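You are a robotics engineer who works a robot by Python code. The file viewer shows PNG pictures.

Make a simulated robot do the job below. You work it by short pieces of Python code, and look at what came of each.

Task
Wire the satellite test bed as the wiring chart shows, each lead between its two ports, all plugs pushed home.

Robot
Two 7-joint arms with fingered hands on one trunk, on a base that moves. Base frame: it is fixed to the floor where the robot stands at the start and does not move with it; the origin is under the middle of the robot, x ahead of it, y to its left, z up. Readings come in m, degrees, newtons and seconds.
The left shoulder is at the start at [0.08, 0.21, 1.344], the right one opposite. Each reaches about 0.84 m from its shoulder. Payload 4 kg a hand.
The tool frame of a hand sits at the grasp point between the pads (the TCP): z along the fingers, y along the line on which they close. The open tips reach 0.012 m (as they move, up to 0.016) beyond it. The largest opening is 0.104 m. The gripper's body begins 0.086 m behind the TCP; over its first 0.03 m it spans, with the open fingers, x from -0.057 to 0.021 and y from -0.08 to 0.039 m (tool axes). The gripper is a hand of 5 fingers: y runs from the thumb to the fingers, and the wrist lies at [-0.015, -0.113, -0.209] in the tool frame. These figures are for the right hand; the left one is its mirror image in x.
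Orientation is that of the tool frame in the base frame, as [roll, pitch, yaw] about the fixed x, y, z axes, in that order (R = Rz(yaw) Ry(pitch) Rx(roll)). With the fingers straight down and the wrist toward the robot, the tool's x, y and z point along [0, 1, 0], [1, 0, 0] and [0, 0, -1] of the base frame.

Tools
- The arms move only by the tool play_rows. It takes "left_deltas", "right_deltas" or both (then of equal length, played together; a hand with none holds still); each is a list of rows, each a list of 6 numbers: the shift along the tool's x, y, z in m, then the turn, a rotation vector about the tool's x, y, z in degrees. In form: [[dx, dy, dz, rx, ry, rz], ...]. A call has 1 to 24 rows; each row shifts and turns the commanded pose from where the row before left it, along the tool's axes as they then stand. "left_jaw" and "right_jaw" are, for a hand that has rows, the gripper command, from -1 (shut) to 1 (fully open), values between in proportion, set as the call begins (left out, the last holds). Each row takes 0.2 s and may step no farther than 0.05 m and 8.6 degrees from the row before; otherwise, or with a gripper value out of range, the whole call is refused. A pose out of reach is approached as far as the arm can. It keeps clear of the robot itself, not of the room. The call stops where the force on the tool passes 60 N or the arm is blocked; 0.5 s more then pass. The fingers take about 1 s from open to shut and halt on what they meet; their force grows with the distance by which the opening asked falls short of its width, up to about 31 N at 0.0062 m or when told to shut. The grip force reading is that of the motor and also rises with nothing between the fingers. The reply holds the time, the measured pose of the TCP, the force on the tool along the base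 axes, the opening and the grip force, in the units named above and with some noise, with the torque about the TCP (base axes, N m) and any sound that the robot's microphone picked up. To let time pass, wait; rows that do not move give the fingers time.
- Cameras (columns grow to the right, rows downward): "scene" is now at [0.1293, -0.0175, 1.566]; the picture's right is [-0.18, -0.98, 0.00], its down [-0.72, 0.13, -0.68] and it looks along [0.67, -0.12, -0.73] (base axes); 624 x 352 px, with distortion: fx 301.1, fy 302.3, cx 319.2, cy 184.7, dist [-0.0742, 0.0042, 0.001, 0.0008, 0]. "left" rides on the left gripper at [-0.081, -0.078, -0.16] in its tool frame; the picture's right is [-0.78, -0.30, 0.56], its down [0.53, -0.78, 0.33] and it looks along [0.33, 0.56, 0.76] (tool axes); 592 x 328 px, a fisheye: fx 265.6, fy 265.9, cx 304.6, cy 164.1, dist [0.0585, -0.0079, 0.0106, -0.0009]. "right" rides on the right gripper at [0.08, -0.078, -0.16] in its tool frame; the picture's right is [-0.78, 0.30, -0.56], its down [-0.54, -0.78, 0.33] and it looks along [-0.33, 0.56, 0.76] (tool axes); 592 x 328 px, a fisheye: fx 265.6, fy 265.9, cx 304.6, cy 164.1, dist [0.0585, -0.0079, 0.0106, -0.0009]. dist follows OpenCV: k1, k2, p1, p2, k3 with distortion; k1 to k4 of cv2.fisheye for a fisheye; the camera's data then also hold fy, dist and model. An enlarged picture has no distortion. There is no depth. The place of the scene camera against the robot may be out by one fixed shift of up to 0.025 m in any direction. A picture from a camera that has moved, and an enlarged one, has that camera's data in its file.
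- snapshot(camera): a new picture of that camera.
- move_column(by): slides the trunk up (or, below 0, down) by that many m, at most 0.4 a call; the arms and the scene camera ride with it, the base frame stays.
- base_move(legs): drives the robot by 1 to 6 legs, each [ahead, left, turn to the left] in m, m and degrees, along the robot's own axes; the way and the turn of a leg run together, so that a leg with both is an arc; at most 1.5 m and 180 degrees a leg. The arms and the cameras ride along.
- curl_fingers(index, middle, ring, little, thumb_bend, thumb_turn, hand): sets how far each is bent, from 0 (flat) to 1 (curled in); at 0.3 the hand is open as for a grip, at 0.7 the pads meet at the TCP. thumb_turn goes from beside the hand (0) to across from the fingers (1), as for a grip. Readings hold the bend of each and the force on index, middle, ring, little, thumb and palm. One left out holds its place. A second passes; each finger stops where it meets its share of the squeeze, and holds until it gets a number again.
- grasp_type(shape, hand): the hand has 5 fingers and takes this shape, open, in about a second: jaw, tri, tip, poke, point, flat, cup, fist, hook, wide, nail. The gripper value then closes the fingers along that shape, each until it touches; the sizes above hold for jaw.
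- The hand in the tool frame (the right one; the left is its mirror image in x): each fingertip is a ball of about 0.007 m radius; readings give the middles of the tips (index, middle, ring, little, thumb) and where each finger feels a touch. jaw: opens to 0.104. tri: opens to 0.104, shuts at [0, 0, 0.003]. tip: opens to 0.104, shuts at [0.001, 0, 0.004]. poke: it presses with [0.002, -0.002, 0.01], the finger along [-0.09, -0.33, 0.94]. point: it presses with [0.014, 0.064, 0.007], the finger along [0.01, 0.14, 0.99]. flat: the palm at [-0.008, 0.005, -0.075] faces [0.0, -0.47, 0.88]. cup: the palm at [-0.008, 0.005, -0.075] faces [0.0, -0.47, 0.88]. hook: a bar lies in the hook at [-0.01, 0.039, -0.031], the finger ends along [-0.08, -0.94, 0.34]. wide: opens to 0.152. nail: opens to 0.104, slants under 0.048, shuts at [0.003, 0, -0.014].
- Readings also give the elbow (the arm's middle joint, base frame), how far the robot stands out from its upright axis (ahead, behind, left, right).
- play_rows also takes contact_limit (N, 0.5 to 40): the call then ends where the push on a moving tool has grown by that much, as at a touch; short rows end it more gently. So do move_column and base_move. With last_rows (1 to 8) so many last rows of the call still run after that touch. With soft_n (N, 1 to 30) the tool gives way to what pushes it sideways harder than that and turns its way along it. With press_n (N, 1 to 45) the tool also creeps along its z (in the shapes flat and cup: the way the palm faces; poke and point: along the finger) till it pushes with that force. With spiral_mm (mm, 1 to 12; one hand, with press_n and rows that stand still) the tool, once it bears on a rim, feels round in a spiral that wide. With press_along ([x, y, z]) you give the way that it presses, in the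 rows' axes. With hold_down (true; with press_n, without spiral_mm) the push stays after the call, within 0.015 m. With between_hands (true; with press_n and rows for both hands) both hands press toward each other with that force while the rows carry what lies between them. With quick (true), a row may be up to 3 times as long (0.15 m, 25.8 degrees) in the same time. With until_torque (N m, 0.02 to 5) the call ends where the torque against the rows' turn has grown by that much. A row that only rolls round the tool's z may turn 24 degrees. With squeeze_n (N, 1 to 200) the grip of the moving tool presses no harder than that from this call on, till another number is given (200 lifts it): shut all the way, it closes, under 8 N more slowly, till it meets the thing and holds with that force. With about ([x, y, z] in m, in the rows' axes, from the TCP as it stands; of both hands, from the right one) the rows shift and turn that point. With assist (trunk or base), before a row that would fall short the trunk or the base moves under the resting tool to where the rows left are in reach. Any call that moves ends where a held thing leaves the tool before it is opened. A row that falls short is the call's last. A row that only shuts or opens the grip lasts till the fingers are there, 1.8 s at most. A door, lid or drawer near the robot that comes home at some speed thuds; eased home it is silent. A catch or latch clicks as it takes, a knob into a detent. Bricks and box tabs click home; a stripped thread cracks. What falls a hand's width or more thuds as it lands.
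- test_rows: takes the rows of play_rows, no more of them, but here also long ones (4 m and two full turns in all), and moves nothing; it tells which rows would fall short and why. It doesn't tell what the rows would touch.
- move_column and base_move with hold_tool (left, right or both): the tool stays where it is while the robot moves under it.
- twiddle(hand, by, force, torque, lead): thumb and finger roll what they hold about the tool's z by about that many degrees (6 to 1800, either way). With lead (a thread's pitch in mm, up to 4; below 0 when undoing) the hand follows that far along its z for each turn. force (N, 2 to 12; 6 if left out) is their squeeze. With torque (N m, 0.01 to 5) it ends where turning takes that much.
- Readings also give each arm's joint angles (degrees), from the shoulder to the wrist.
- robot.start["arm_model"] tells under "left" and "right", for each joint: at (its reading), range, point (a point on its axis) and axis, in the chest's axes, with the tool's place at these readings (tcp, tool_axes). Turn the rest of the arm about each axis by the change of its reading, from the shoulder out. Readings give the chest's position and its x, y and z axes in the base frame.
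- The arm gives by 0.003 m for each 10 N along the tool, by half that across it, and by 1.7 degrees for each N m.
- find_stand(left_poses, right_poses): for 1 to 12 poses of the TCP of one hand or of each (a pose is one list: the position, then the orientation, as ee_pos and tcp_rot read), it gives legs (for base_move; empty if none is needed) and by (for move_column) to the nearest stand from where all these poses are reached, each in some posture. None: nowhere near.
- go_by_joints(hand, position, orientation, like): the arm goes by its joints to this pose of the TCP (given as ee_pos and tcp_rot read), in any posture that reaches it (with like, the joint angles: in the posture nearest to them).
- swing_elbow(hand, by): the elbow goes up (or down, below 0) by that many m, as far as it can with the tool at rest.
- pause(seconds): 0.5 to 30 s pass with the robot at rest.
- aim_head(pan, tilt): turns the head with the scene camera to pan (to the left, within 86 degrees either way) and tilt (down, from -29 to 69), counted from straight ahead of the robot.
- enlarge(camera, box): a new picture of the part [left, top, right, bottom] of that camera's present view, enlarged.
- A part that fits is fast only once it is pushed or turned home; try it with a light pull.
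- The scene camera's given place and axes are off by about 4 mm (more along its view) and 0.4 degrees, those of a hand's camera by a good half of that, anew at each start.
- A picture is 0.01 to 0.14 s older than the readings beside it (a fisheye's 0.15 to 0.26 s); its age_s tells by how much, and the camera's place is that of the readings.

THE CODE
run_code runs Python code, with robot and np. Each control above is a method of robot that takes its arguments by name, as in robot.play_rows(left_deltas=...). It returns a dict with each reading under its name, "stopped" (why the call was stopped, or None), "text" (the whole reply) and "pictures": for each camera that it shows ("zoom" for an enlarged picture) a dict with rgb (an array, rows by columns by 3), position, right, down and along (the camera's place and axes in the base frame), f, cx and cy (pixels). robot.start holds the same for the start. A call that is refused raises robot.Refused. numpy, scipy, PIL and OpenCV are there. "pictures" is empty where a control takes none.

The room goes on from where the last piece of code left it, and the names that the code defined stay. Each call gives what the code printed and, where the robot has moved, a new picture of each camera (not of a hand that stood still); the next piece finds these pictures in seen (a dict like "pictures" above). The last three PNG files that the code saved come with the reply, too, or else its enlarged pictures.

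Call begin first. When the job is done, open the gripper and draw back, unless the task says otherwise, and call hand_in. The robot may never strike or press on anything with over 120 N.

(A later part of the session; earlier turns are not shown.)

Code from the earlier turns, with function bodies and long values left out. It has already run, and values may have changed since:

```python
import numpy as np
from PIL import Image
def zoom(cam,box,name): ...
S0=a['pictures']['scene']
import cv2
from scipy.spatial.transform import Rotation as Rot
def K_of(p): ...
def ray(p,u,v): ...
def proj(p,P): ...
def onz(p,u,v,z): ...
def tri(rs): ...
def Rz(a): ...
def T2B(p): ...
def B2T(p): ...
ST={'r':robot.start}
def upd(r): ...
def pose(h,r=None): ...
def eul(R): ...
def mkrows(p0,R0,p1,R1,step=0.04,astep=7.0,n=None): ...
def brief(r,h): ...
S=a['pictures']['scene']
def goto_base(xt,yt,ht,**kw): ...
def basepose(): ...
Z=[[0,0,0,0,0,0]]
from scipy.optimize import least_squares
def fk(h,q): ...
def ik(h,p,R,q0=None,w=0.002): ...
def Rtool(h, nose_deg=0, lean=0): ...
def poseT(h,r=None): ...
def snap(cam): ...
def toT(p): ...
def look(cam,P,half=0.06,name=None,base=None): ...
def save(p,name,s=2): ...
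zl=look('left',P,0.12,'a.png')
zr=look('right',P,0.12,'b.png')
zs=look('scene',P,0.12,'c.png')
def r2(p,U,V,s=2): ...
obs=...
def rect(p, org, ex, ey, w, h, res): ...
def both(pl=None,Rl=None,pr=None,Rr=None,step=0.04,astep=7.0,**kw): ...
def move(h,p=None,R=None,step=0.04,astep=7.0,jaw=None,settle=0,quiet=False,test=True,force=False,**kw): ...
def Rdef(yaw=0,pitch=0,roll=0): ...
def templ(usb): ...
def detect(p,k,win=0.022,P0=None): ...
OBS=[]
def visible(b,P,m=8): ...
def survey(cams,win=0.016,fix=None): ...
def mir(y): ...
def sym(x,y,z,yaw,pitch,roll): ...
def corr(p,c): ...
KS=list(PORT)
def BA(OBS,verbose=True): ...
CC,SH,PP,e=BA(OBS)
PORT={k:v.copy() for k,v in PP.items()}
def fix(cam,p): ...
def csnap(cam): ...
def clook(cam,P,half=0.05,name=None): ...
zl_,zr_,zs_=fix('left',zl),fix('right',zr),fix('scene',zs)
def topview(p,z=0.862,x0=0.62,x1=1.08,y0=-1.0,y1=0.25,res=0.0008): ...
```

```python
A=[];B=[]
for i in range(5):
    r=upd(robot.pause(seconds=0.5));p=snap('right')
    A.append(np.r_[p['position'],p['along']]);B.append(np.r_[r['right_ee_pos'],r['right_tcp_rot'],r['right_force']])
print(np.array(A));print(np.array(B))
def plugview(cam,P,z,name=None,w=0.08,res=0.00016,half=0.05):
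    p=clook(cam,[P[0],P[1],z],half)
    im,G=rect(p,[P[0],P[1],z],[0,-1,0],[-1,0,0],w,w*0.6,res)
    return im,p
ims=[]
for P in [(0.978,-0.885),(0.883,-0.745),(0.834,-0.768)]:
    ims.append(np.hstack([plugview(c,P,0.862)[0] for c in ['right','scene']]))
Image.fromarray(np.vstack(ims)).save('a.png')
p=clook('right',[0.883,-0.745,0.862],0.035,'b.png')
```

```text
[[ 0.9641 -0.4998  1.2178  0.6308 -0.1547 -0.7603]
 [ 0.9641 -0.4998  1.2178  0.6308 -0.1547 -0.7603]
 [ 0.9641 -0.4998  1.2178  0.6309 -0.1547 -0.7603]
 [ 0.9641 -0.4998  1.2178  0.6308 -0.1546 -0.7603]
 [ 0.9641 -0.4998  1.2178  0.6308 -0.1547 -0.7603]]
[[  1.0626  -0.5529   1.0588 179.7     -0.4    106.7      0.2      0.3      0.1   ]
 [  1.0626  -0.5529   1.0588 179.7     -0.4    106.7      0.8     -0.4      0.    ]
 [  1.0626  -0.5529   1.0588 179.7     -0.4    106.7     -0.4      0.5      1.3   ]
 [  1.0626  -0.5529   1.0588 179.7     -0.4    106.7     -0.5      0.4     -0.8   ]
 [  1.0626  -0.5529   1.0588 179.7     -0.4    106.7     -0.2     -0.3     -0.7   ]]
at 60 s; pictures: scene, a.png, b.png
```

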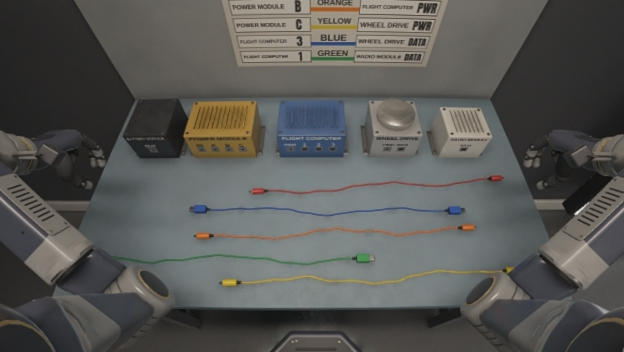

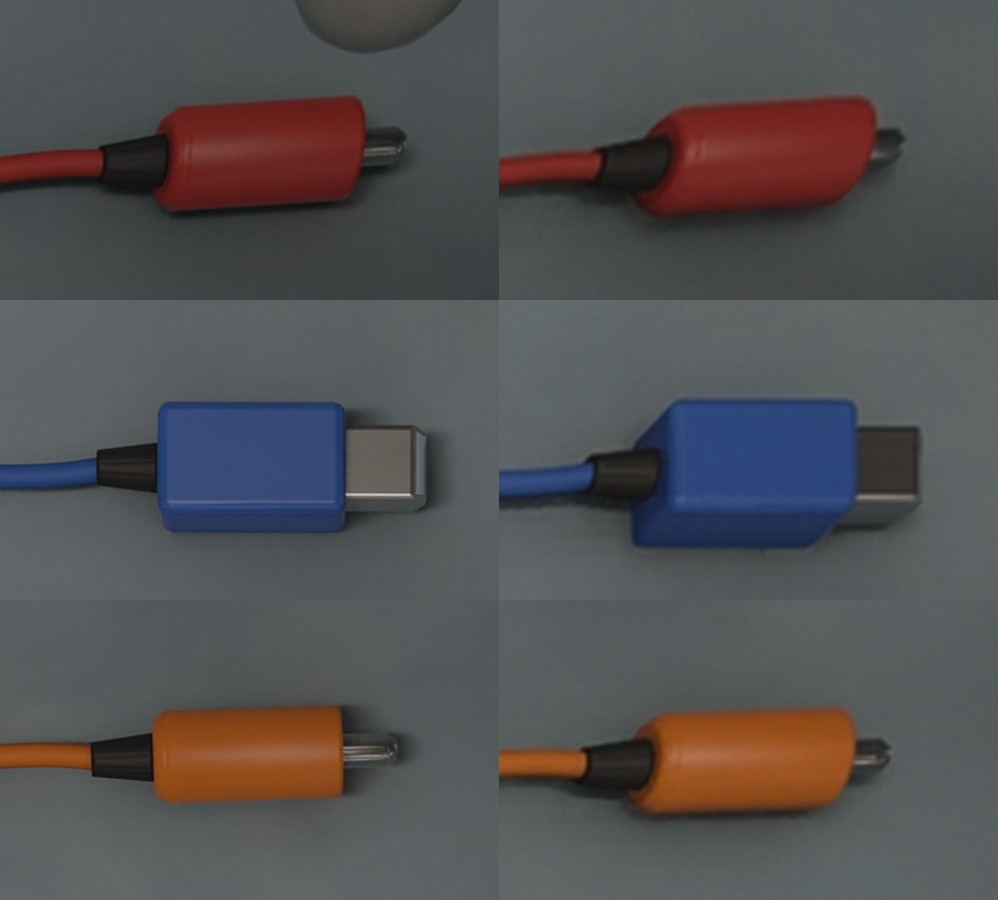

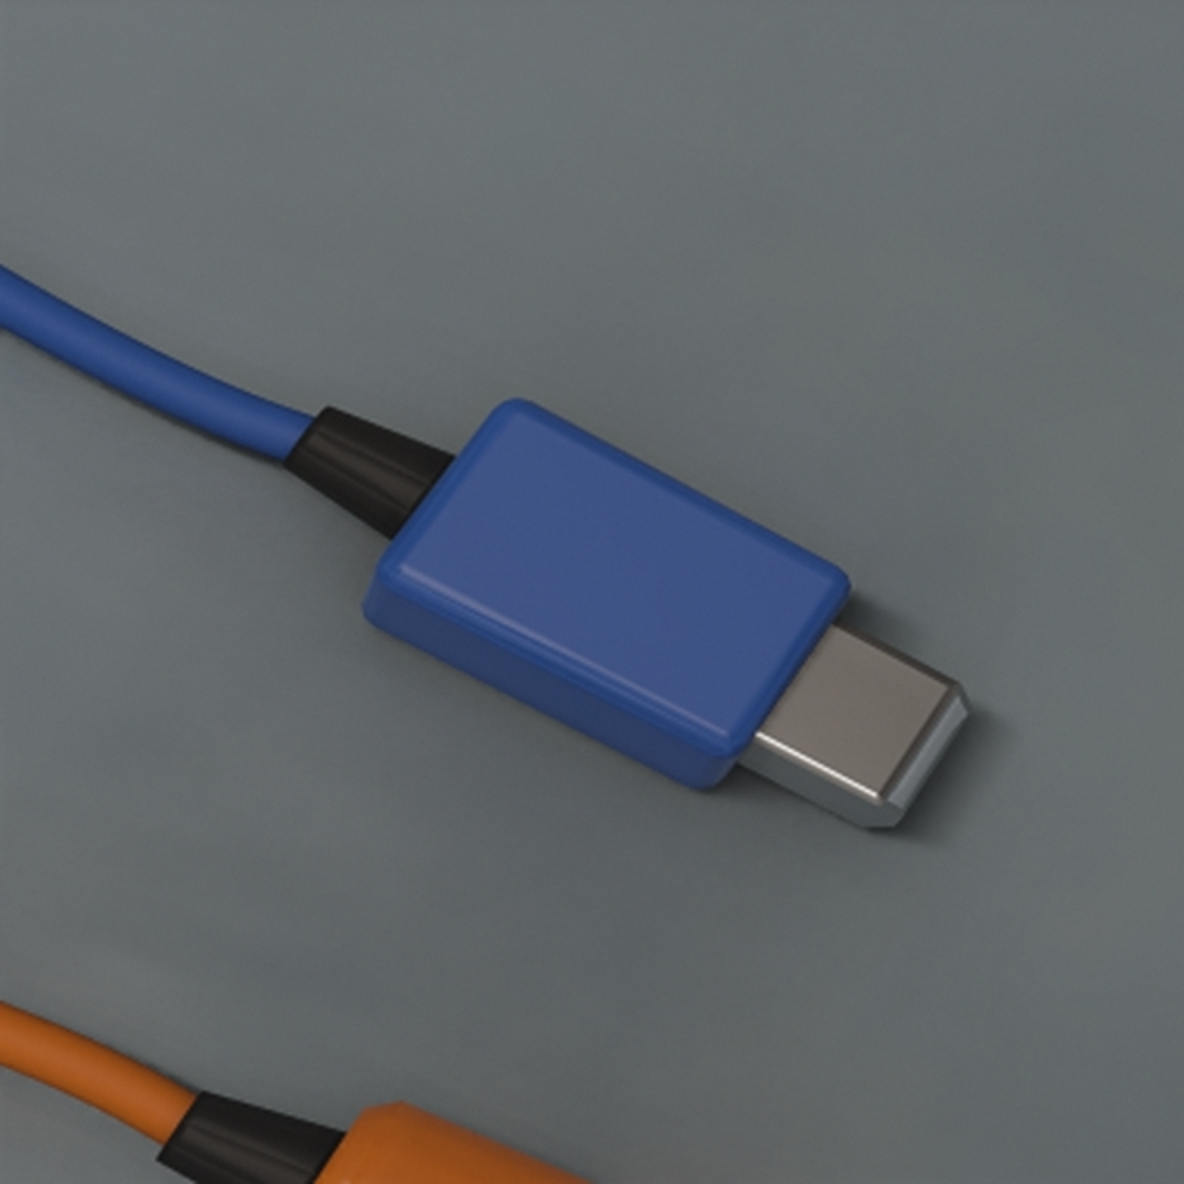

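```python
both([0.88,-0.2,1.02],Rdef(-50,40),[0.86,-0.56,1.05],Rdef(0,0))
upd(robot.play_rows(right_deltas=Z*3,right_jaw=-0.72))
print(ST['r']['right_fingertips'],ST['r']['right_opening'])
p,R=poseT('right')
z_=clook('left',p+[0,0,0.03],0.09,'b.png')
im,_=rect(z_,p+[0,0,0.04],-R[:,1],R[:,2],0.16,0.14,0.0002)
im=im.copy()
for k in range(-8,9):
    cv2.line(im,(400+k*50,0),(400+k*50,700),(255,255,0) if k==0 else (90,140,90),1)
    cv2.line(im,(0,550+k*50),(800,550+k*50),(255,255,0) if k==0 else (90,140,90),1)
Image.fromarray(im).save('a.png')
```

```text
left T [ 0.88   -0.2002  1.0195] rpyT [139.9   0.2  39.8] F [ 0.3 -0.8  0. ] open 0.0371 grip 0.1 stop None snd []
right T [ 0.8575 -0.5608  1.0486] rpyT [-180.    -0.1   89.9] F [ 0.1 -0.2  0. ] open 0.0363 grip 0.0 stop None snd []
[[0.0096, 0.0142, 0.0047], [-0.008, 0.014, 0.005], [-0.0252, -0.0071, -0.0547], [-0.0359, -0.0088, -0.0617], [0.0007, -0.0149, 0.0021]] 0.014
at 64 s; pictures: scene, right, left, b.png, a.png
```

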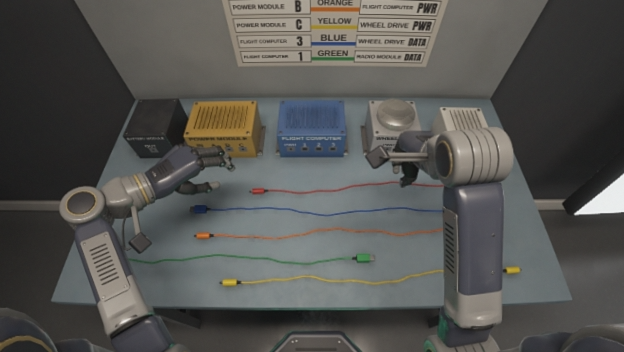

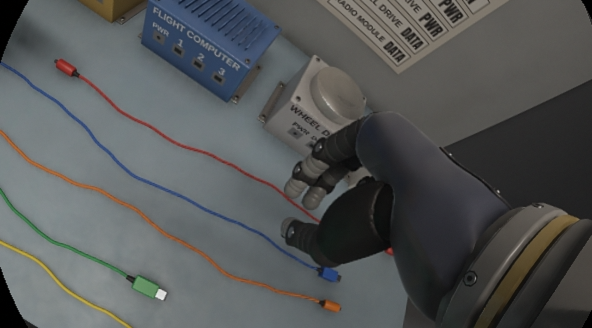

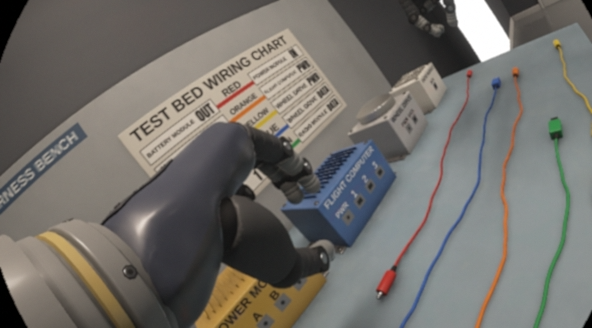

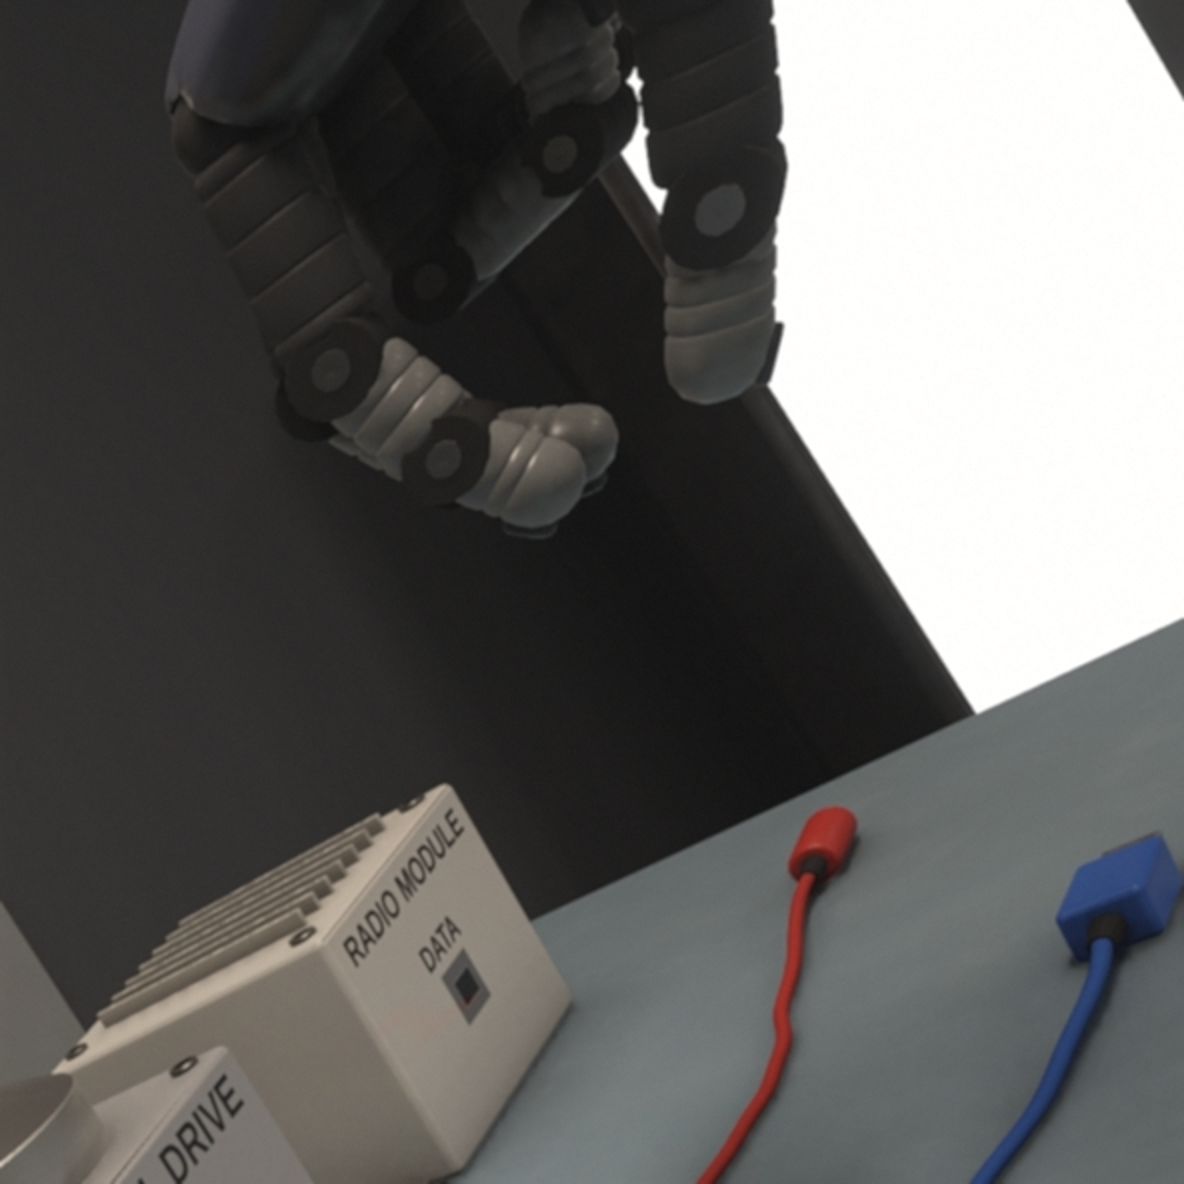

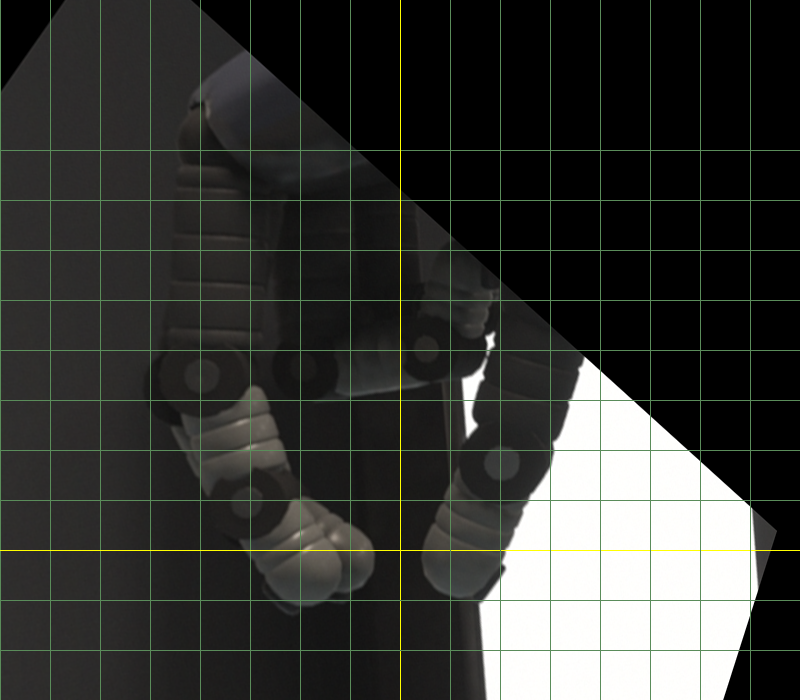

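```python
both([0.80,-0.17,1.08],Rdef(0,0),[0.86,-0.60,1.05],Rdef(0,0))
q=corr(toT(S),CC['scene']);q['position']=q['position']+Rz(-16.6)@SH
for k,(u,v) in {'footL':(495,395),'footR':(875,290)}.items(): print(k,onz(q,u/2,v/2,0.0))
ims=[]
for pan in (75,-75):
    upd(robot.aim_head(pan=pan,tilt=50));ims.append(snap('scene')['rgb'])
Image.fromarray(np.hstack(ims)).save('a.png')
upd(robot.aim_head(pan=0,tilt=58))
def ikT(h,p,R,base,q0=None):
    Rb=Rz(base[2]);pc=Rb.T@(np.array(p)-np.array([base[0]+0.003,base[1],ST['r']['chest position'][2]]))
    q,e,ea,el=ik(h,pc,Rb.T@R,q0)
    return q.round(0),round(e,4),round(ea,1),(Rb@el+np.array([base[0],base[1],ST['r']['chest position'][2]])).round(2)
for base in [(0.39,0.2,15),(0.39,0.3,15),(0.39,0.3,0),(0.39,0.2,30),(0.36,0.25,30)]:
    print(base,ikT('right',[1.032,0.059,0.895],Rtool('right',0,10),base))
for base in [(0.39,-0.05,0),(0.39,-0.1,15),(0.39,-0.2,30)]:
    print(base,ikT('right',[0.937,-0.241,0.865],Rtool('right',90,10),base))
```

```text
left T [ 0.7994 -0.1707  1.0801] rpyT [-180.    -0.3   90.2] F [-0.5  0.  -0.5] open 0.0371 grip 0.0 stop None snd []
right T [ 0.8625 -0.6007  1.0507] rpyT [-179.8    0.4   89.9] F [ 0.1 -0.  -0.9] open 0.0142 grip 0.1 stop None snd []
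footL [0.6954 0.1778 0.    ]
footR [ 0.6983 -0.9376  0.    ]
(0.39, 0.2, 15) (array([-26.,  52.,  64.,  43., -86., -73., 105.]), np.float64(0.0), np.float64(0.0), array([0.68, 0.18, 1.15]))
(0.39, 0.3, 15) (array([-18.,  47.,  64.,  51., -80., -67.,  92.]), np.float64(0.0), np.float64(0.0), array([0.69, 0.25, 1.14]))
(0.39, 0.3, 0) (array([-21.,  55.,  49.,  28., -80., -70., 105.]), np.float64(0.0), np.float64(0.0), array([0.68, 0.19, 1.16]))
(0.39, 0.2, 30) (array([-20.,  46.,  74.,  61., -82., -70.,  95.]), np.float64(0.0), np.float64(0.0), array([0.68, 0.23, 1.13]))
(0.36, 0.25, 30) (array([ -7.,  47.,  67.,  55., -80., -67.,  92.]), np.float64(0.0), np.float64(0.0), array([0.69, 0.25, 1.13]))
(0.39, -0.05, 0) (array([ 29.,  16., -31.,  76.,  17., -52.,   1.]), np.float64(0.0), np.float64(0.0), array([ 0.52, -0.3 ,  1.05]))
(0.39, -0.1, 15) (array([ 21.,   4.,  -5.,  87.,  11., -54.,  -2.]), np.float64(0.0), np.float64(0.0), array([ 0.52, -0.28,  1.04]))
(0.39, -0.2, 30) (array([ 11.,  -3.,   8.,  94.,   2., -52.,  15.]), np.float64(0.0), np.float64(0.0), array([ 0.53, -0.35,  1.05]))
at 73 s; pictures: scene, right, left, a.png
```

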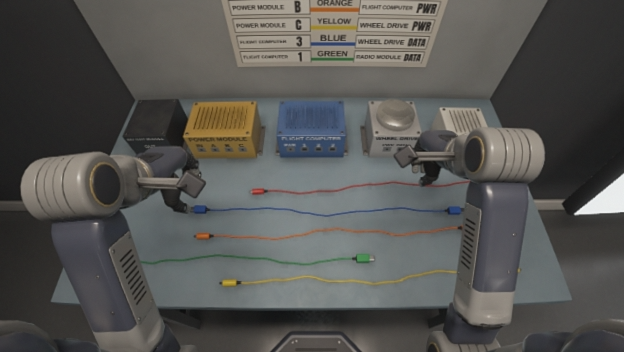

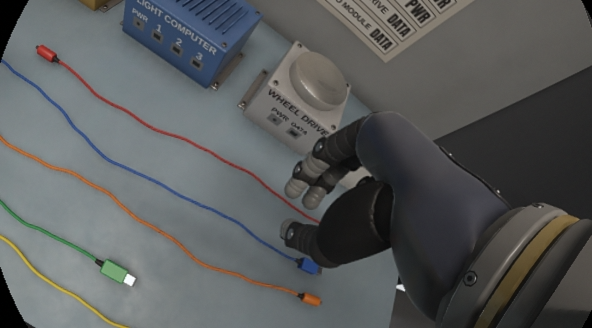

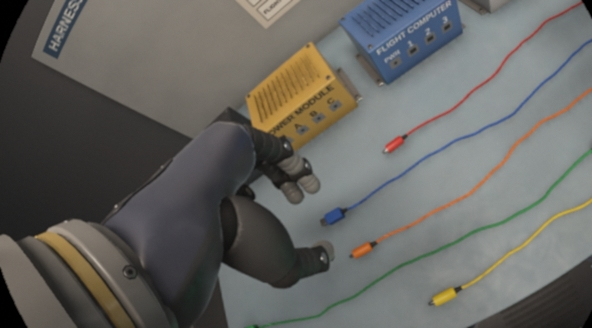

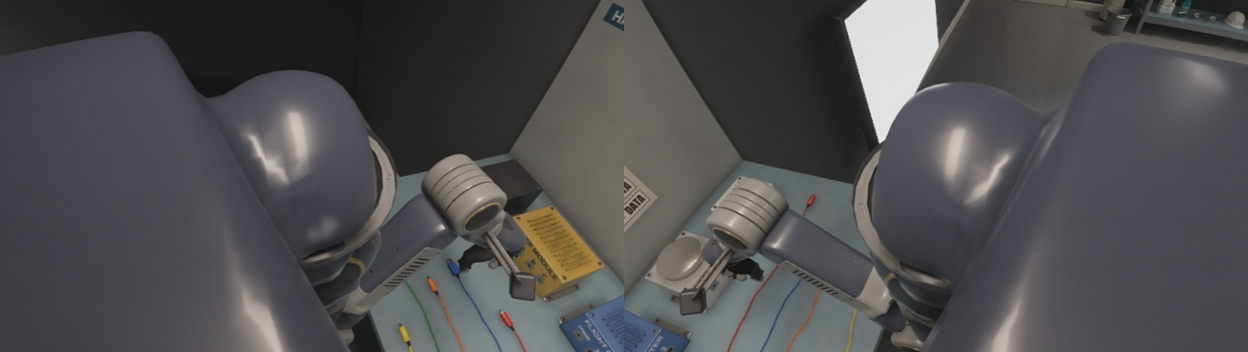

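```python
print(onz(toT(S0),0,905/3,0.0))
def drive(xt,yt,ht,**kw):
    # turn and shift as separate straight legs
    x,y,h=basepose();legs=[]
    d=Rz(h).T@np.array([xt-x,yt-y,0])
    if np.hypot(d[0],d[1])>0.003: legs.append([float(d[0]),float(d[1]),0.0])
    if abs(ht-h)>0.5: legs.append([0.0,0.0,float(ht-h)])
    if not legs: return ST['r']
    r=upd(robot.base_move(legs=legs,**kw));print('base',np.round(basepose(),3),r['stopped']);return r
drive(0.37,-0.39,0);drive(0.37,-0.08,20)
def Rg(h,nose,lean=10,roll=3,):
    # roll>0: thumb side lower
    R=Rtool(h,0,lean)
    s=-1 if h=='right' else 1
    return Rz(nose)@Rot.from_euler('x',s*roll,degrees=True).as_matrix()@R
for h in ('right','left'):
    R=Rg(h,0);tp=np.array([[0.0096,0.0142,0.0047],[-0.008,0.014,0.005],[0.0007,-0.0149,0.0021]])
    if h=='left': tp[:,0]*=-1
    print(h,tp@R.T)
move('right',[0.937,-0.243,0.95],Rg('right',90),jaw=-0.3)
upd(robot.aim_head(pan=-35,tilt=55))
upd(robot.pause(seconds=0.5))
ims=[plugview(c,(0.937,-0.241),0.862)[0] for c in ['right','scene']]
Image.fromarray(np.hstack(ims)).save('a.png')
```

```text
[1.3585 1.5694 0.    ]
base [ 0.376 -0.387 -0.149] None
base [ 0.369 -0.079 19.889] None
right [[ 0.0103 -0.0143 -0.0022]
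 [-0.007  -0.0143 -0.0056]
 [ 0.0011  0.0148 -0.0027]]
left [[ 0.0103  0.0143 -0.0022]
 [-0.007   0.0143 -0.0056]
 [ 0.0011 -0.0148 -0.0027]]
right T [ 0.938  -0.2438  0.9502] rpyT [176.8  -9.9  90.7] F [ 0.2 -0.7  1.5] open 0.0361 grip 0.0 stop None snd []
at 81 s; pictures: scene, right, left, a.png
```

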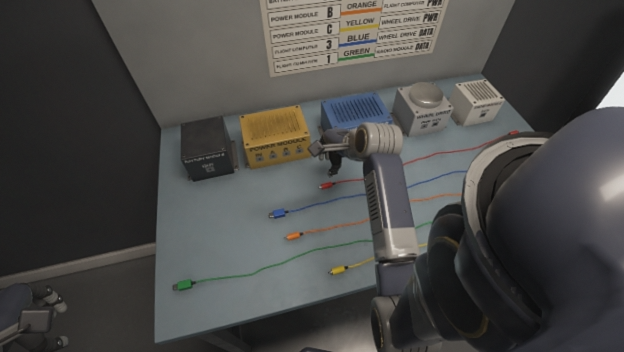

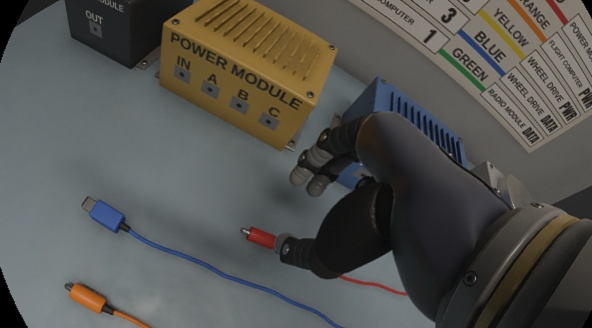

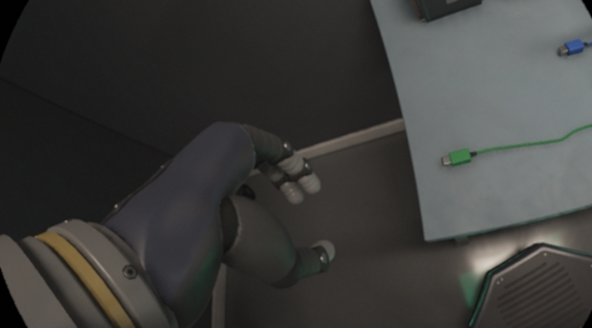

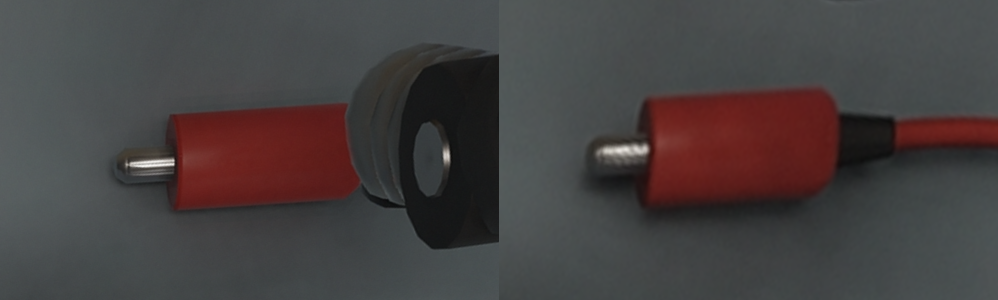

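```python
n0=len(OBS)
survey(['right','scene'],win=0.012,fix=fix)
print(ST['r']['chest position'],ST['r']['robot x, y, heading'])
Image.fromarray(np.zeros((8,8,3),np.uint8)).save('a.png')
```

```text
right OUT 0.95 (1.3,-0.6); IN 0.96 (-0.0,-0.2); A 0.96 (-0.3,-0.0); B 0.96 (-0.3,0.0); C 0.97 (-0.2,-0.3); FP x0.28; F1 x0.52; F2 x0.43; F3 x0.00; WP x0.31; WD x0.00
scene OUT 0.98 (2.2,3.0); IN 0.98 (3.5,3.3); A 0.98 (3.4,3.3); B 0.98 (3.5,3.3); C 0.98 (3.8,2.9); FP x0.37; F1 x0.33; F2 x0.29; F3 x0.00; WP 0.98 (5.8,2.6); WD 0.98 (6.0,2.6)
[0.3789, 0.0305, 1.3441] [0.3763, 0.0294, 36.5]
at 81 s; pictures: a.png
```

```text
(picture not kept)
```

```python
def BA(OBS,verbose=True):
    cams=['left','right','scene']
    def unpack(x): return {c:x[6*i:6*i+6] for i,c in enumerate(cams)},x[18:21],np.r_[x[21:23],0],x[23:].reshape(-1,3)
    def res(x,full=False):
        C,sh,sw,P=unpack(x);out=[];cache={}
        for o in OBS:
            key=(o['cam'],tuple(o['p']['position']),tuple(o['p']['along']),o['p']['cx'],o['p']['cy'])
            if key not in cache:
                q=corr(o['p'],C[o['cam']])
                if o['cam']=='scene': q['position']=q['position']+Rz(o['base'][2])@sh+sw
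                cache[key]=q
            q=cache[key]
            X=P[KS.index(o['k'])]
            out.append((proj(q,X)[0]-o['uv'])/q['f']*((X-q['position'])@q['along'])*1000)
        out=np.array(out)
        if full: return out
        pr=np.r_[x[0:3]/0.003,x[3:6]/0.006,x[6:9]/0.003,x[9:12]/0.006,x[12:15]/0.005,x[15:18]/0.008,x[18:23]/0.015]
        return np.r_[out.ravel()/0.5,pr]
    x0=np.r_[np.zeros(23),np.array([PORT[k] for k in KS]).ravel()]
    s=least_squares(res,x0,x_scale=0.001,loss='soft_l1')
    C,sh,sw,P=unpack(s.x);e=res(s.x,True)
    if verbose:
        for c in cams: print(c,(C[c][:3]*1000).round(1),np.degrees(C[c][3:]).round(2),'rms',np.sqrt((e[[o['cam']==c for o in OBS]]**2).mean()).round(2))
        print('shift',sh,sw)
        for k,X in zip(KS,P): print(k,X)
    return C,sh,sw,dict(zip(KS,P)),e
CC,SH,SW,PP,e=BA(OBS)
import collections
g=collections.OrderedDict()
for o,ee in zip(OBS,e): g.setdefault((o['cam'],o['t']),[]).append(ee)
for k,v in g.items(): print(k,len(v),np.mean(v,0).round(2),np.std(v,0).round(2))
def fix(cam,p):
    q=corr(p,CC[cam])
    if cam=='scene': q['position']=q['position']+Rz(basepose()[2])@SH+SW
    return q
PORT={k:v.copy() for k,v in PP.items()}
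ims=[plugview(c,(0.937,-0.241),0.862)[0] for c in ['right','scene']]
Image.fromarray(np.hstack(ims)).save('a.png')
```

```text
left [-2.4 -1.7 -0.4] [ 0.21  0.06 -0.36] rms 0.64
right [ 1.7  0.3 -0.3] [-0.18 -0.08 -0.29] rms 0.47
scene [-0.8  2.7 -1.7] [ 0.    0.25 -0.18] rms 0.14
shift [-0.001   0.0027 -0.0143] [ 0.0074 -0.01    0.    ]
OUT [1.0492 0.0585 0.8899]
IN [ 1.0494 -0.0798  0.8903]
A [ 1.0497 -0.1177  0.8902]
B [ 1.0499 -0.1557  0.8901]
C [ 1.05   -0.1939  0.8904]
FP [ 1.0499 -0.3247  0.8913]
F1 [ 1.05   -0.3627  0.8914]
F2 [ 1.0501 -0.4007  0.8918]
F3 [ 1.0499 -0.4387  0.8921]
WP [ 1.0506 -0.5874  0.892 ]
WD [ 1.0507 -0.6253  0.892 ]
RD [ 1.0518 -0.8012  0.8914]
('left', 31.4) 8 [0.17 0.  ] [0.08 0.18]
('right', 31.4) 5 [-0.11 -0.37] [0.14 0.15]
('scene', 31.4) 12 [-0.01  0.08] [0.12 0.11]
('left', 34.2) 5 [-1.12  0.15] [0.11 0.08]
('right', 34.2) 3 [0.35 0.06] [0.33 0.06]
('left', 36.2) 6 [ 0.42 -0.72] [0.34 0.3 ]
('right', 36.2) 4 [0.27 0.35] [0.16 0.2 ]
('left', 38.9) 7 [0.34 1.05] [0.25 0.38]
('right', 38.9) 7 [-0.14 -0.82] [0.14 0.38]
('left', 41.3) 8 [0.05 0.19] [0.05 0.47]
('right', 41.3) 5 [0.61 0.55] [0.25 0.13]
('left', 44.4) 8 [-0.94 -0.37] [0.11 0.32]
('right', 44.4) 6 [-0.57  0.59] [0.22 0.06]
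('left', 47.5) 5 [0.03 0.6 ] [0.08 0.11]
('right', 47.5) 3 [ 0.25 -0.37] [0.17 0.12]
('scene', 49.3) 5 [-0.07 -0.08] [0.04 0.04]
('scene', 51.4) 5 [-0.13 -0.08] [0.17 0.06]
('scene', 53.1) 4 [0.25 0.01] [0.05 0.02]
('left', 56.2) 5 [ 0.17 -1.18] [0.14 0.22]
('right', 56.2) 3 [0.05 0.11] [0.14 0.28]
('right', 81.2) 5 [-0.09 -0.11] [0.25 0.04]
('scene', 81.2) 7 [ 0.01 -0.02] [0.11 0.14]
at 81 s; pictures: a.png
```

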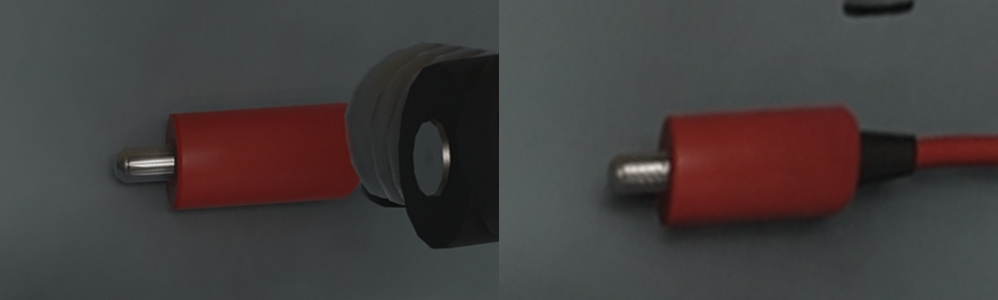

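```python
def fine(h,p,R,n=3,tol=0.0004):
    for i in range(n):
        p0,R0=poseT(h)
        if np.linalg.norm(p0-p)<tol and np.degrees(Rot.from_matrix(R0.T@R).magnitude())<0.3: break
        move(h,p,R,quiet=True,settle=1,test=False)
    brief(ST['r'],h)
def dirv(a): return np.array([np.cos(np.radians(a)),np.sin(np.radians(a)),0])
def tips(h):
    p,R=poseT(h);return np.array(ST['r'][h+'_fingertips'])[[0,1,4]]@R.T+p
def shift(h,d,n=1,extra=0,**kw):
    p,R=poseT(h);row=[float(x) for x in R.T@np.array(d,float)/n]+[0,0,0]
    if 'jaw' in kw: kw[h+'_jaw']=kw.pop('jaw')
    r=upd(robot.play_rows(**{h+'_deltas':[row]*n+Z*extra},**kw));brief(r,h);return r
ang=93.6;c=np.array([0.9361,-0.2443,0]);tg=c-0.004*dirv(ang)
R=Rg('right',ang,8,4.5)
move('right',tg+[0,0,0.885],R,jaw=-0.42,step=0.02)
fine('right',tg+[0,0,0.885],R)
r=shift('right',[0,0,-0.024],n=12,contact_limit=3)
print(r['text']);print(tips('right'))
p=clook('right',c+[0,0,0.865],0.04,'a.png')
```

```text
right T [ 0.9361 -0.2482  0.8862] rpyT [175.1  -7.9  94.4] F [0.6 0.  0.3] open 0.0293 grip 0.1 stop None snd []
right T [ 0.9371 -0.2477  0.8845] rpyT [175.4  -7.9  94.3] F [-1.1 -0.5  0.7] open 0.0294 grip 0.0 stop None snd []
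right T [ 0.9362 -0.2474  0.8641] rpyT [175.5  -7.9  94.3] F [-0.1 -0.5 -0.6] open 0.0295 grip 0.0 stop stopped in row 12 (right hand): the force on the tool changed by as much as was asked; the commanded pose now lies on the row's line, as far along as the tool got snd []
clock: 87.1
left_ee_pos: [0.5512, 0.4343, 1.081]
left_tcp_rot: [-180.0, -0.2, 126.6]
left_force: [0.1, 0.5, 0.3]
left_ft_torque: [0.0, -0.02, 0.02]
left_opening: 0.0371
left_finger_force: 0.1
left_shape: tri
left_bend: [0.56, 0.56, 0.95, 0.96, 0.55, 1.0]
left_finger forces: [0.0, 0.1, 0.0, 0.0, 0.0, 0.1]
left_fingertips: [[-0.0094, 0.0249, 0.0033], [0.008, 0.0244, 0.0044], [0.0251, -0.0076, -0.0549], [0.036, -0.0081, -0.0607], [0.0002, -0.026, 0.0026]]
left_joint angles: [4.5, 6.6, 3.3, 134.8, 4.2, -104.5, -5.5]
left_elbow: [0.3262, 0.2554, 1.0438]
right_ee_pos: [0.9679, 0.0304, 0.8641]
right_tcp_rot: [175.5, -7.9, 110.9]
right_force: [0.0, -0.5, -0.6]
right_ft_torque: [0.01, 0.02, -0.02]
right_opening: 0.0295
right_finger_force: 0.0
right_shape: tri
right_bend: [0.58, 0.58, 0.95, 0.96, 0.58, 1.0]
right_finger forces: [0.0, 0.1, 0.0, 0.0, 0.2, 0.0]
right_fingertips: [[0.0095, 0.0222, 0.0036], [-0.0086, 0.022, 0.004], [-0.0252, -0.0071, -0.0547], [-0.0369, -0.0078, -0.0619], [0.0, -0.0233, 0.0028]]
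right_joint angles: [21.7, 3.1, 8.4, 86.4, 19.5, -51.4, -18.7]
right_elbow: [0.5641, -0.0912, 1.0444]
right joints allow a turn about the tool's z of: [190.0, -160.0]
trunk travel left (down, up): [-0.719, 0.121]
robot x, y, heading: [0.3763, 0.0294, 36.5]
stands out: [0.529, 0.27, 0.283, 0.426]
chest position: [0.3791, 0.0305, 1.344]
chest axes: [[0.8041, 0.5945, -0.0018], [-0.5945, 0.8041, 0.0003], [0.0016, 0.0008, 1.0]]
head pan, tilt: [-35.0, 55.0]
stopped in row 12 (right hand): the force on the tool changed by as much as was asked; the commanded pose now lies on the row's line, as far along as the tool got
[[ 0.9579 -0.2361  0.8636]
 [ 0.959  -0.2539  0.8607]
 [ 0.9133 -0.2485  0.8595]]
at 87 s; pictures: scene, right, a.png
```

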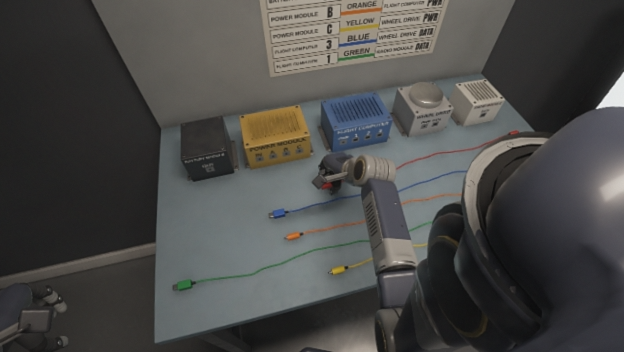

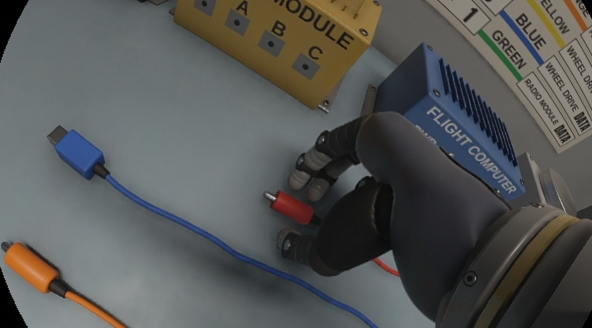

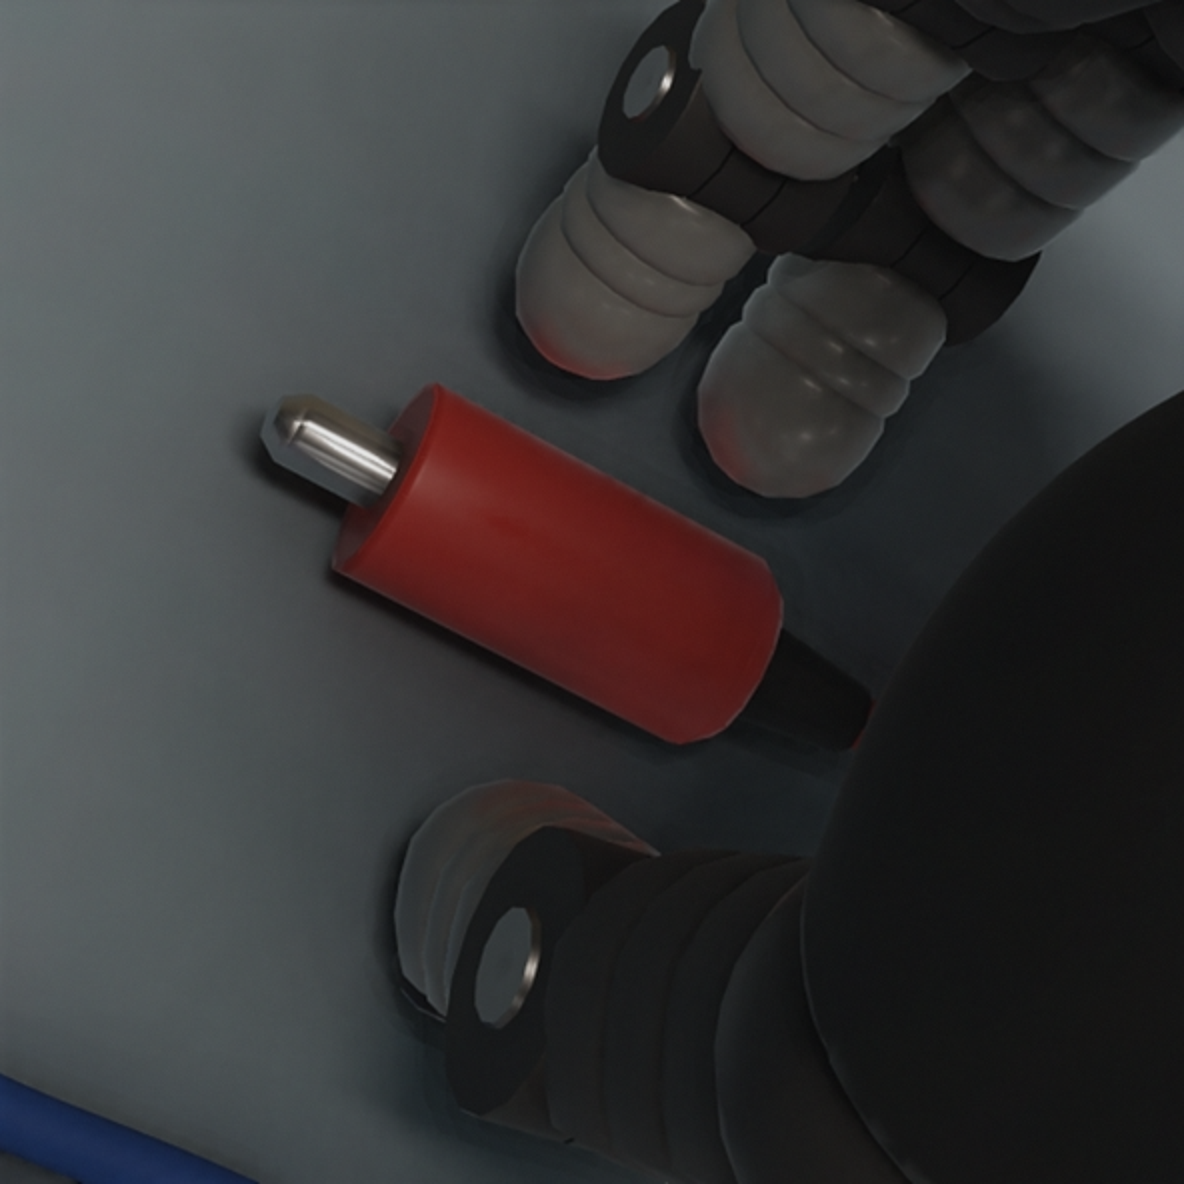

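```python
ZT=0.852
def handview(h,name=None,cam=None,z=None,lean=8,roll=4.5):
    # picture resampled on the level plane of the plug axis, in the frame of the plug as it should sit in the hand
    p,R=poseT(h);G=R@Rg(h,0,lean,roll).T   # columns: nose, left, up
    o=p+G[:,2]*(-0.0045)
    pic=clook(cam or h,o,0.045)
    im,_=rect(pic,o,G[:,0],-G[:,1],0.08,0.056,0.0001);im=im.copy()
    for k in range(-4,5):
        cv2.line(im,(400+k*100,0),(400+k*100,560),(255,255,0) if k==0 else (90,160,90),1)
        cv2.line(im,(0,280+k*100),(800,280+k*100),(255,255,0) if k==0 else (90,160,90),1)
    for t in tips(h):
        d=G.T@(t-o);cv2.circle(im,(int(400+d[0]*1e4),int(280-d[1]*1e4)),70,(0,255,255),1)
    if name: Image.fromarray(im).save(name)
    return im
a_=handview('right')
r=upd(robot.play_rows(right_deltas=Z*3,right_jaw=-1,squeeze_n=20));brief(r,'right')
print(r['right_finger forces'],tips('right'),[ (k,v) for k,v in r.items() if 'touch' in k])
b_=handview('right')
Image.fromarray(np.hstack([a_,b_])).save('a.png')
```

```text
right T [ 0.9361 -0.2473  0.8642] rpyT [175.4  -7.9  94.3] F [ 0.6  0.5 -0.2] open 0.0072 grip 20.1 stop None snd []
[9.2, 8.6, 0.0, 0.0, 18.6, 0.0] [[ 0.9461 -0.2373  0.8628]
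 [ 0.9483 -0.2555  0.8595]
 [ 0.924  -0.2474  0.8612]] [('right_touch', [[0.0096, 0.0064, 0.0046], [-0.0093, 0.0073, 0.0049], None, None, [-0.0013, -0.0082, 0.0043]])]
at 89 s; pictures: scene, right, a.png
```

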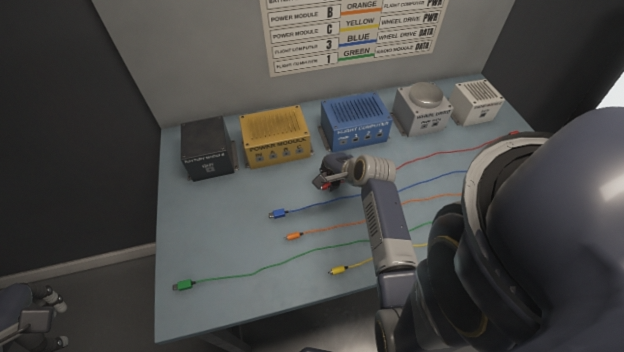

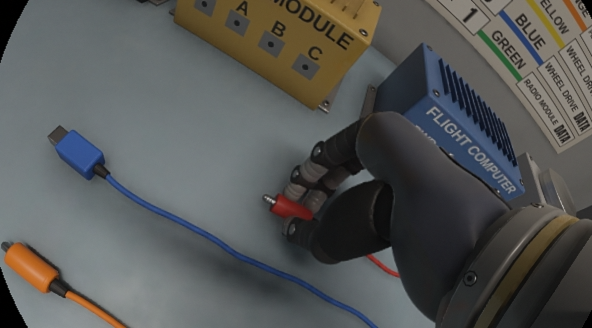

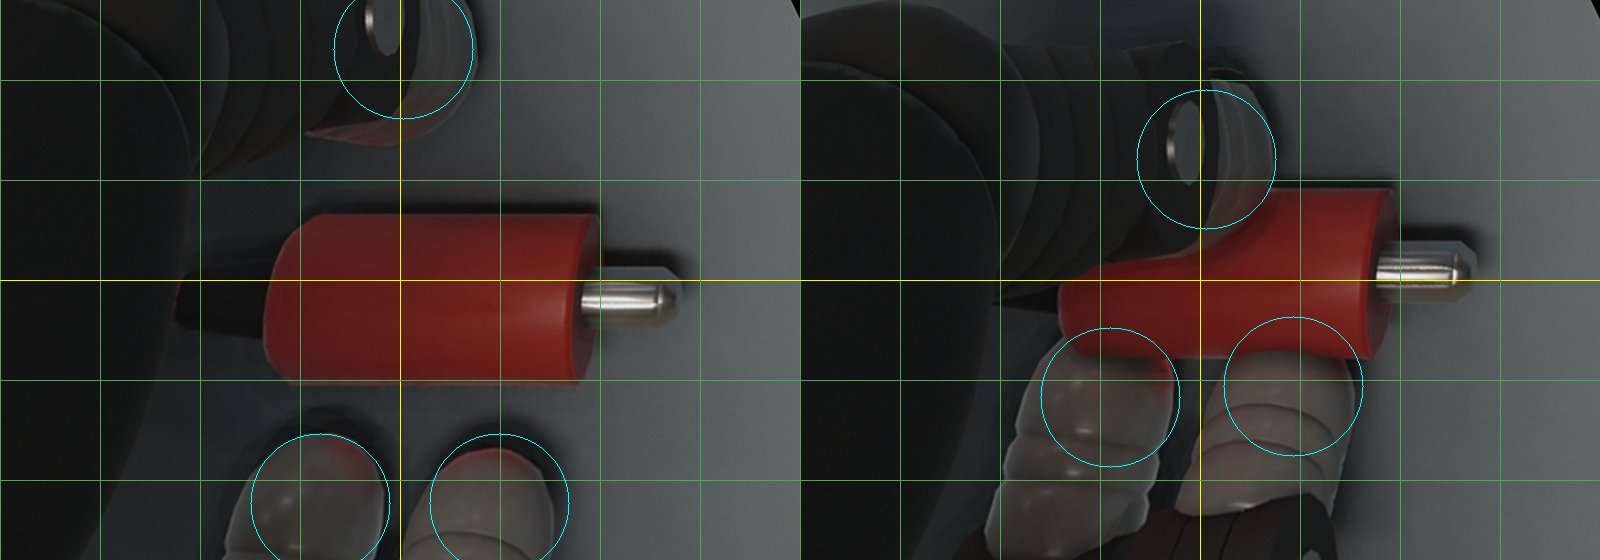

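```python
shift('right',[0,0,0.02],n=4)
shift('right',[0.02,0,0.03],n=3)
a_=handview('right')
drive(0.37,0.225,20)
brief(ST['r'],'right')
b_=handview('right')
upd(robot.aim_head(pan=-45,tilt=52))
Image.fromarray(np.hstack([a_,b_])).save('a.png')
```

```text
right T [ 0.9359 -0.2474  0.8842] rpyT [175.4  -7.9  94.3] F [ 0.4  0.4 -1.1] open 0.0072 grip 20.0 stop None snd []
right T [ 0.9558 -0.2474  0.9116] rpyT [175.5  -7.9  94.3] F [-0.   0.3  0.4] open 0.0072 grip 20.0 stop None snd []
base [ 0.368  0.226 19.872] None
right T [0.9549 0.0586 0.9139] rpyT [175.7  -7.7  94.2] F [ 0.4 -0.2 -0.1] open 0.0069 grip 19.5 stop None snd []
at 95 s; pictures: scene, right, left, a.png
```

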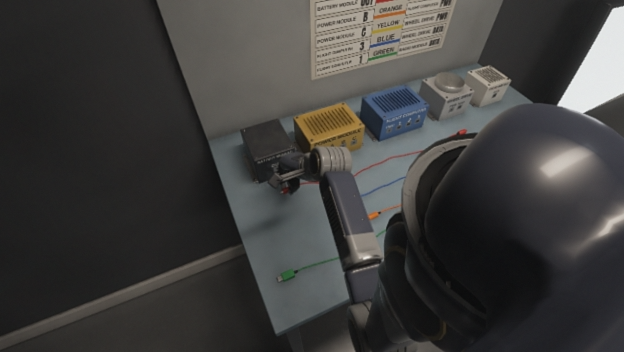

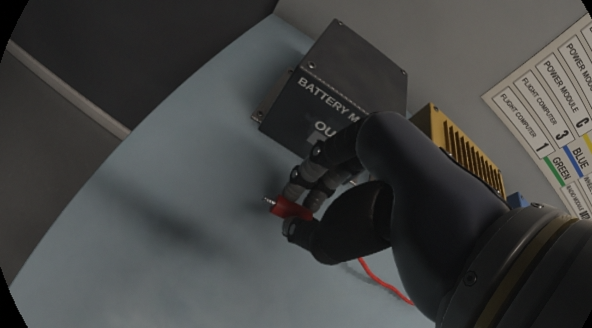

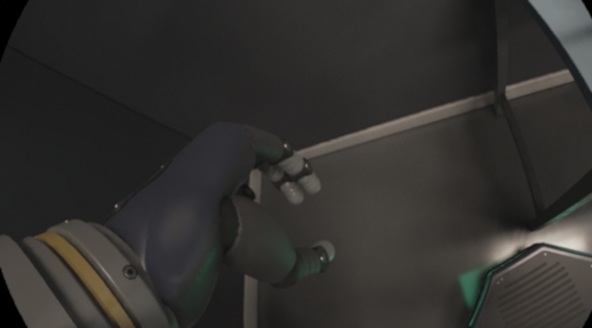

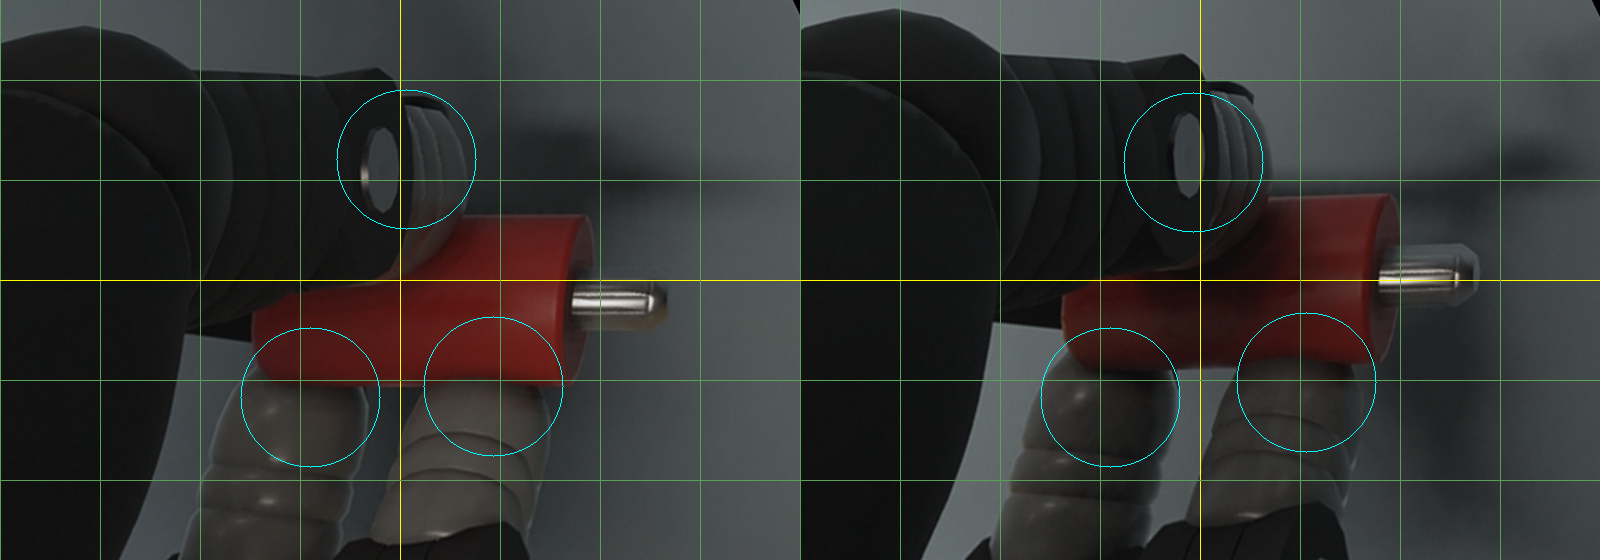

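```python
move('right',[0.97,0.059,0.91],Rg('right',0,8,4.5),astep=6)
move('right',[0.985,0.058,0.8955],Rg('right',0,8,4.5),step=0.01)
upd(robot.aim_head(pan=-35,tilt=50))
r=upd(robot.pause(seconds=0.6));print(r['right_joint angles'],r['right_elbow'],r['right_touch'])
a_=handview('right','a.png')
zs=clook('scene',[1.02,0.058,0.891],0.06,'b.png')
```

```text
right T [0.9715 0.06   0.9109] rpyT [175.   -7.9   0.9] F [-0.3 -1.   0. ] open 0.0069 grip 20.1 stop None snd []
right T [0.9848 0.0577 0.8958] rpyT [176.   -8.2   0.2] F [-0.   0.3 -0.8] open 0.0069 grip 20.4 stop None snd []
[-0.5, 31.8, 6.4, 57.4, -44.9, -92.8, 107.2] [0.5904, 0.2888, 1.0774] [[0.0084, 0.0051, 0.0062], [-0.0104, 0.0055, 0.0034], None, None, [-0.0012, -0.0079, 0.0039]]
at 101 s; pictures: scene, right, a.png, b.png
```

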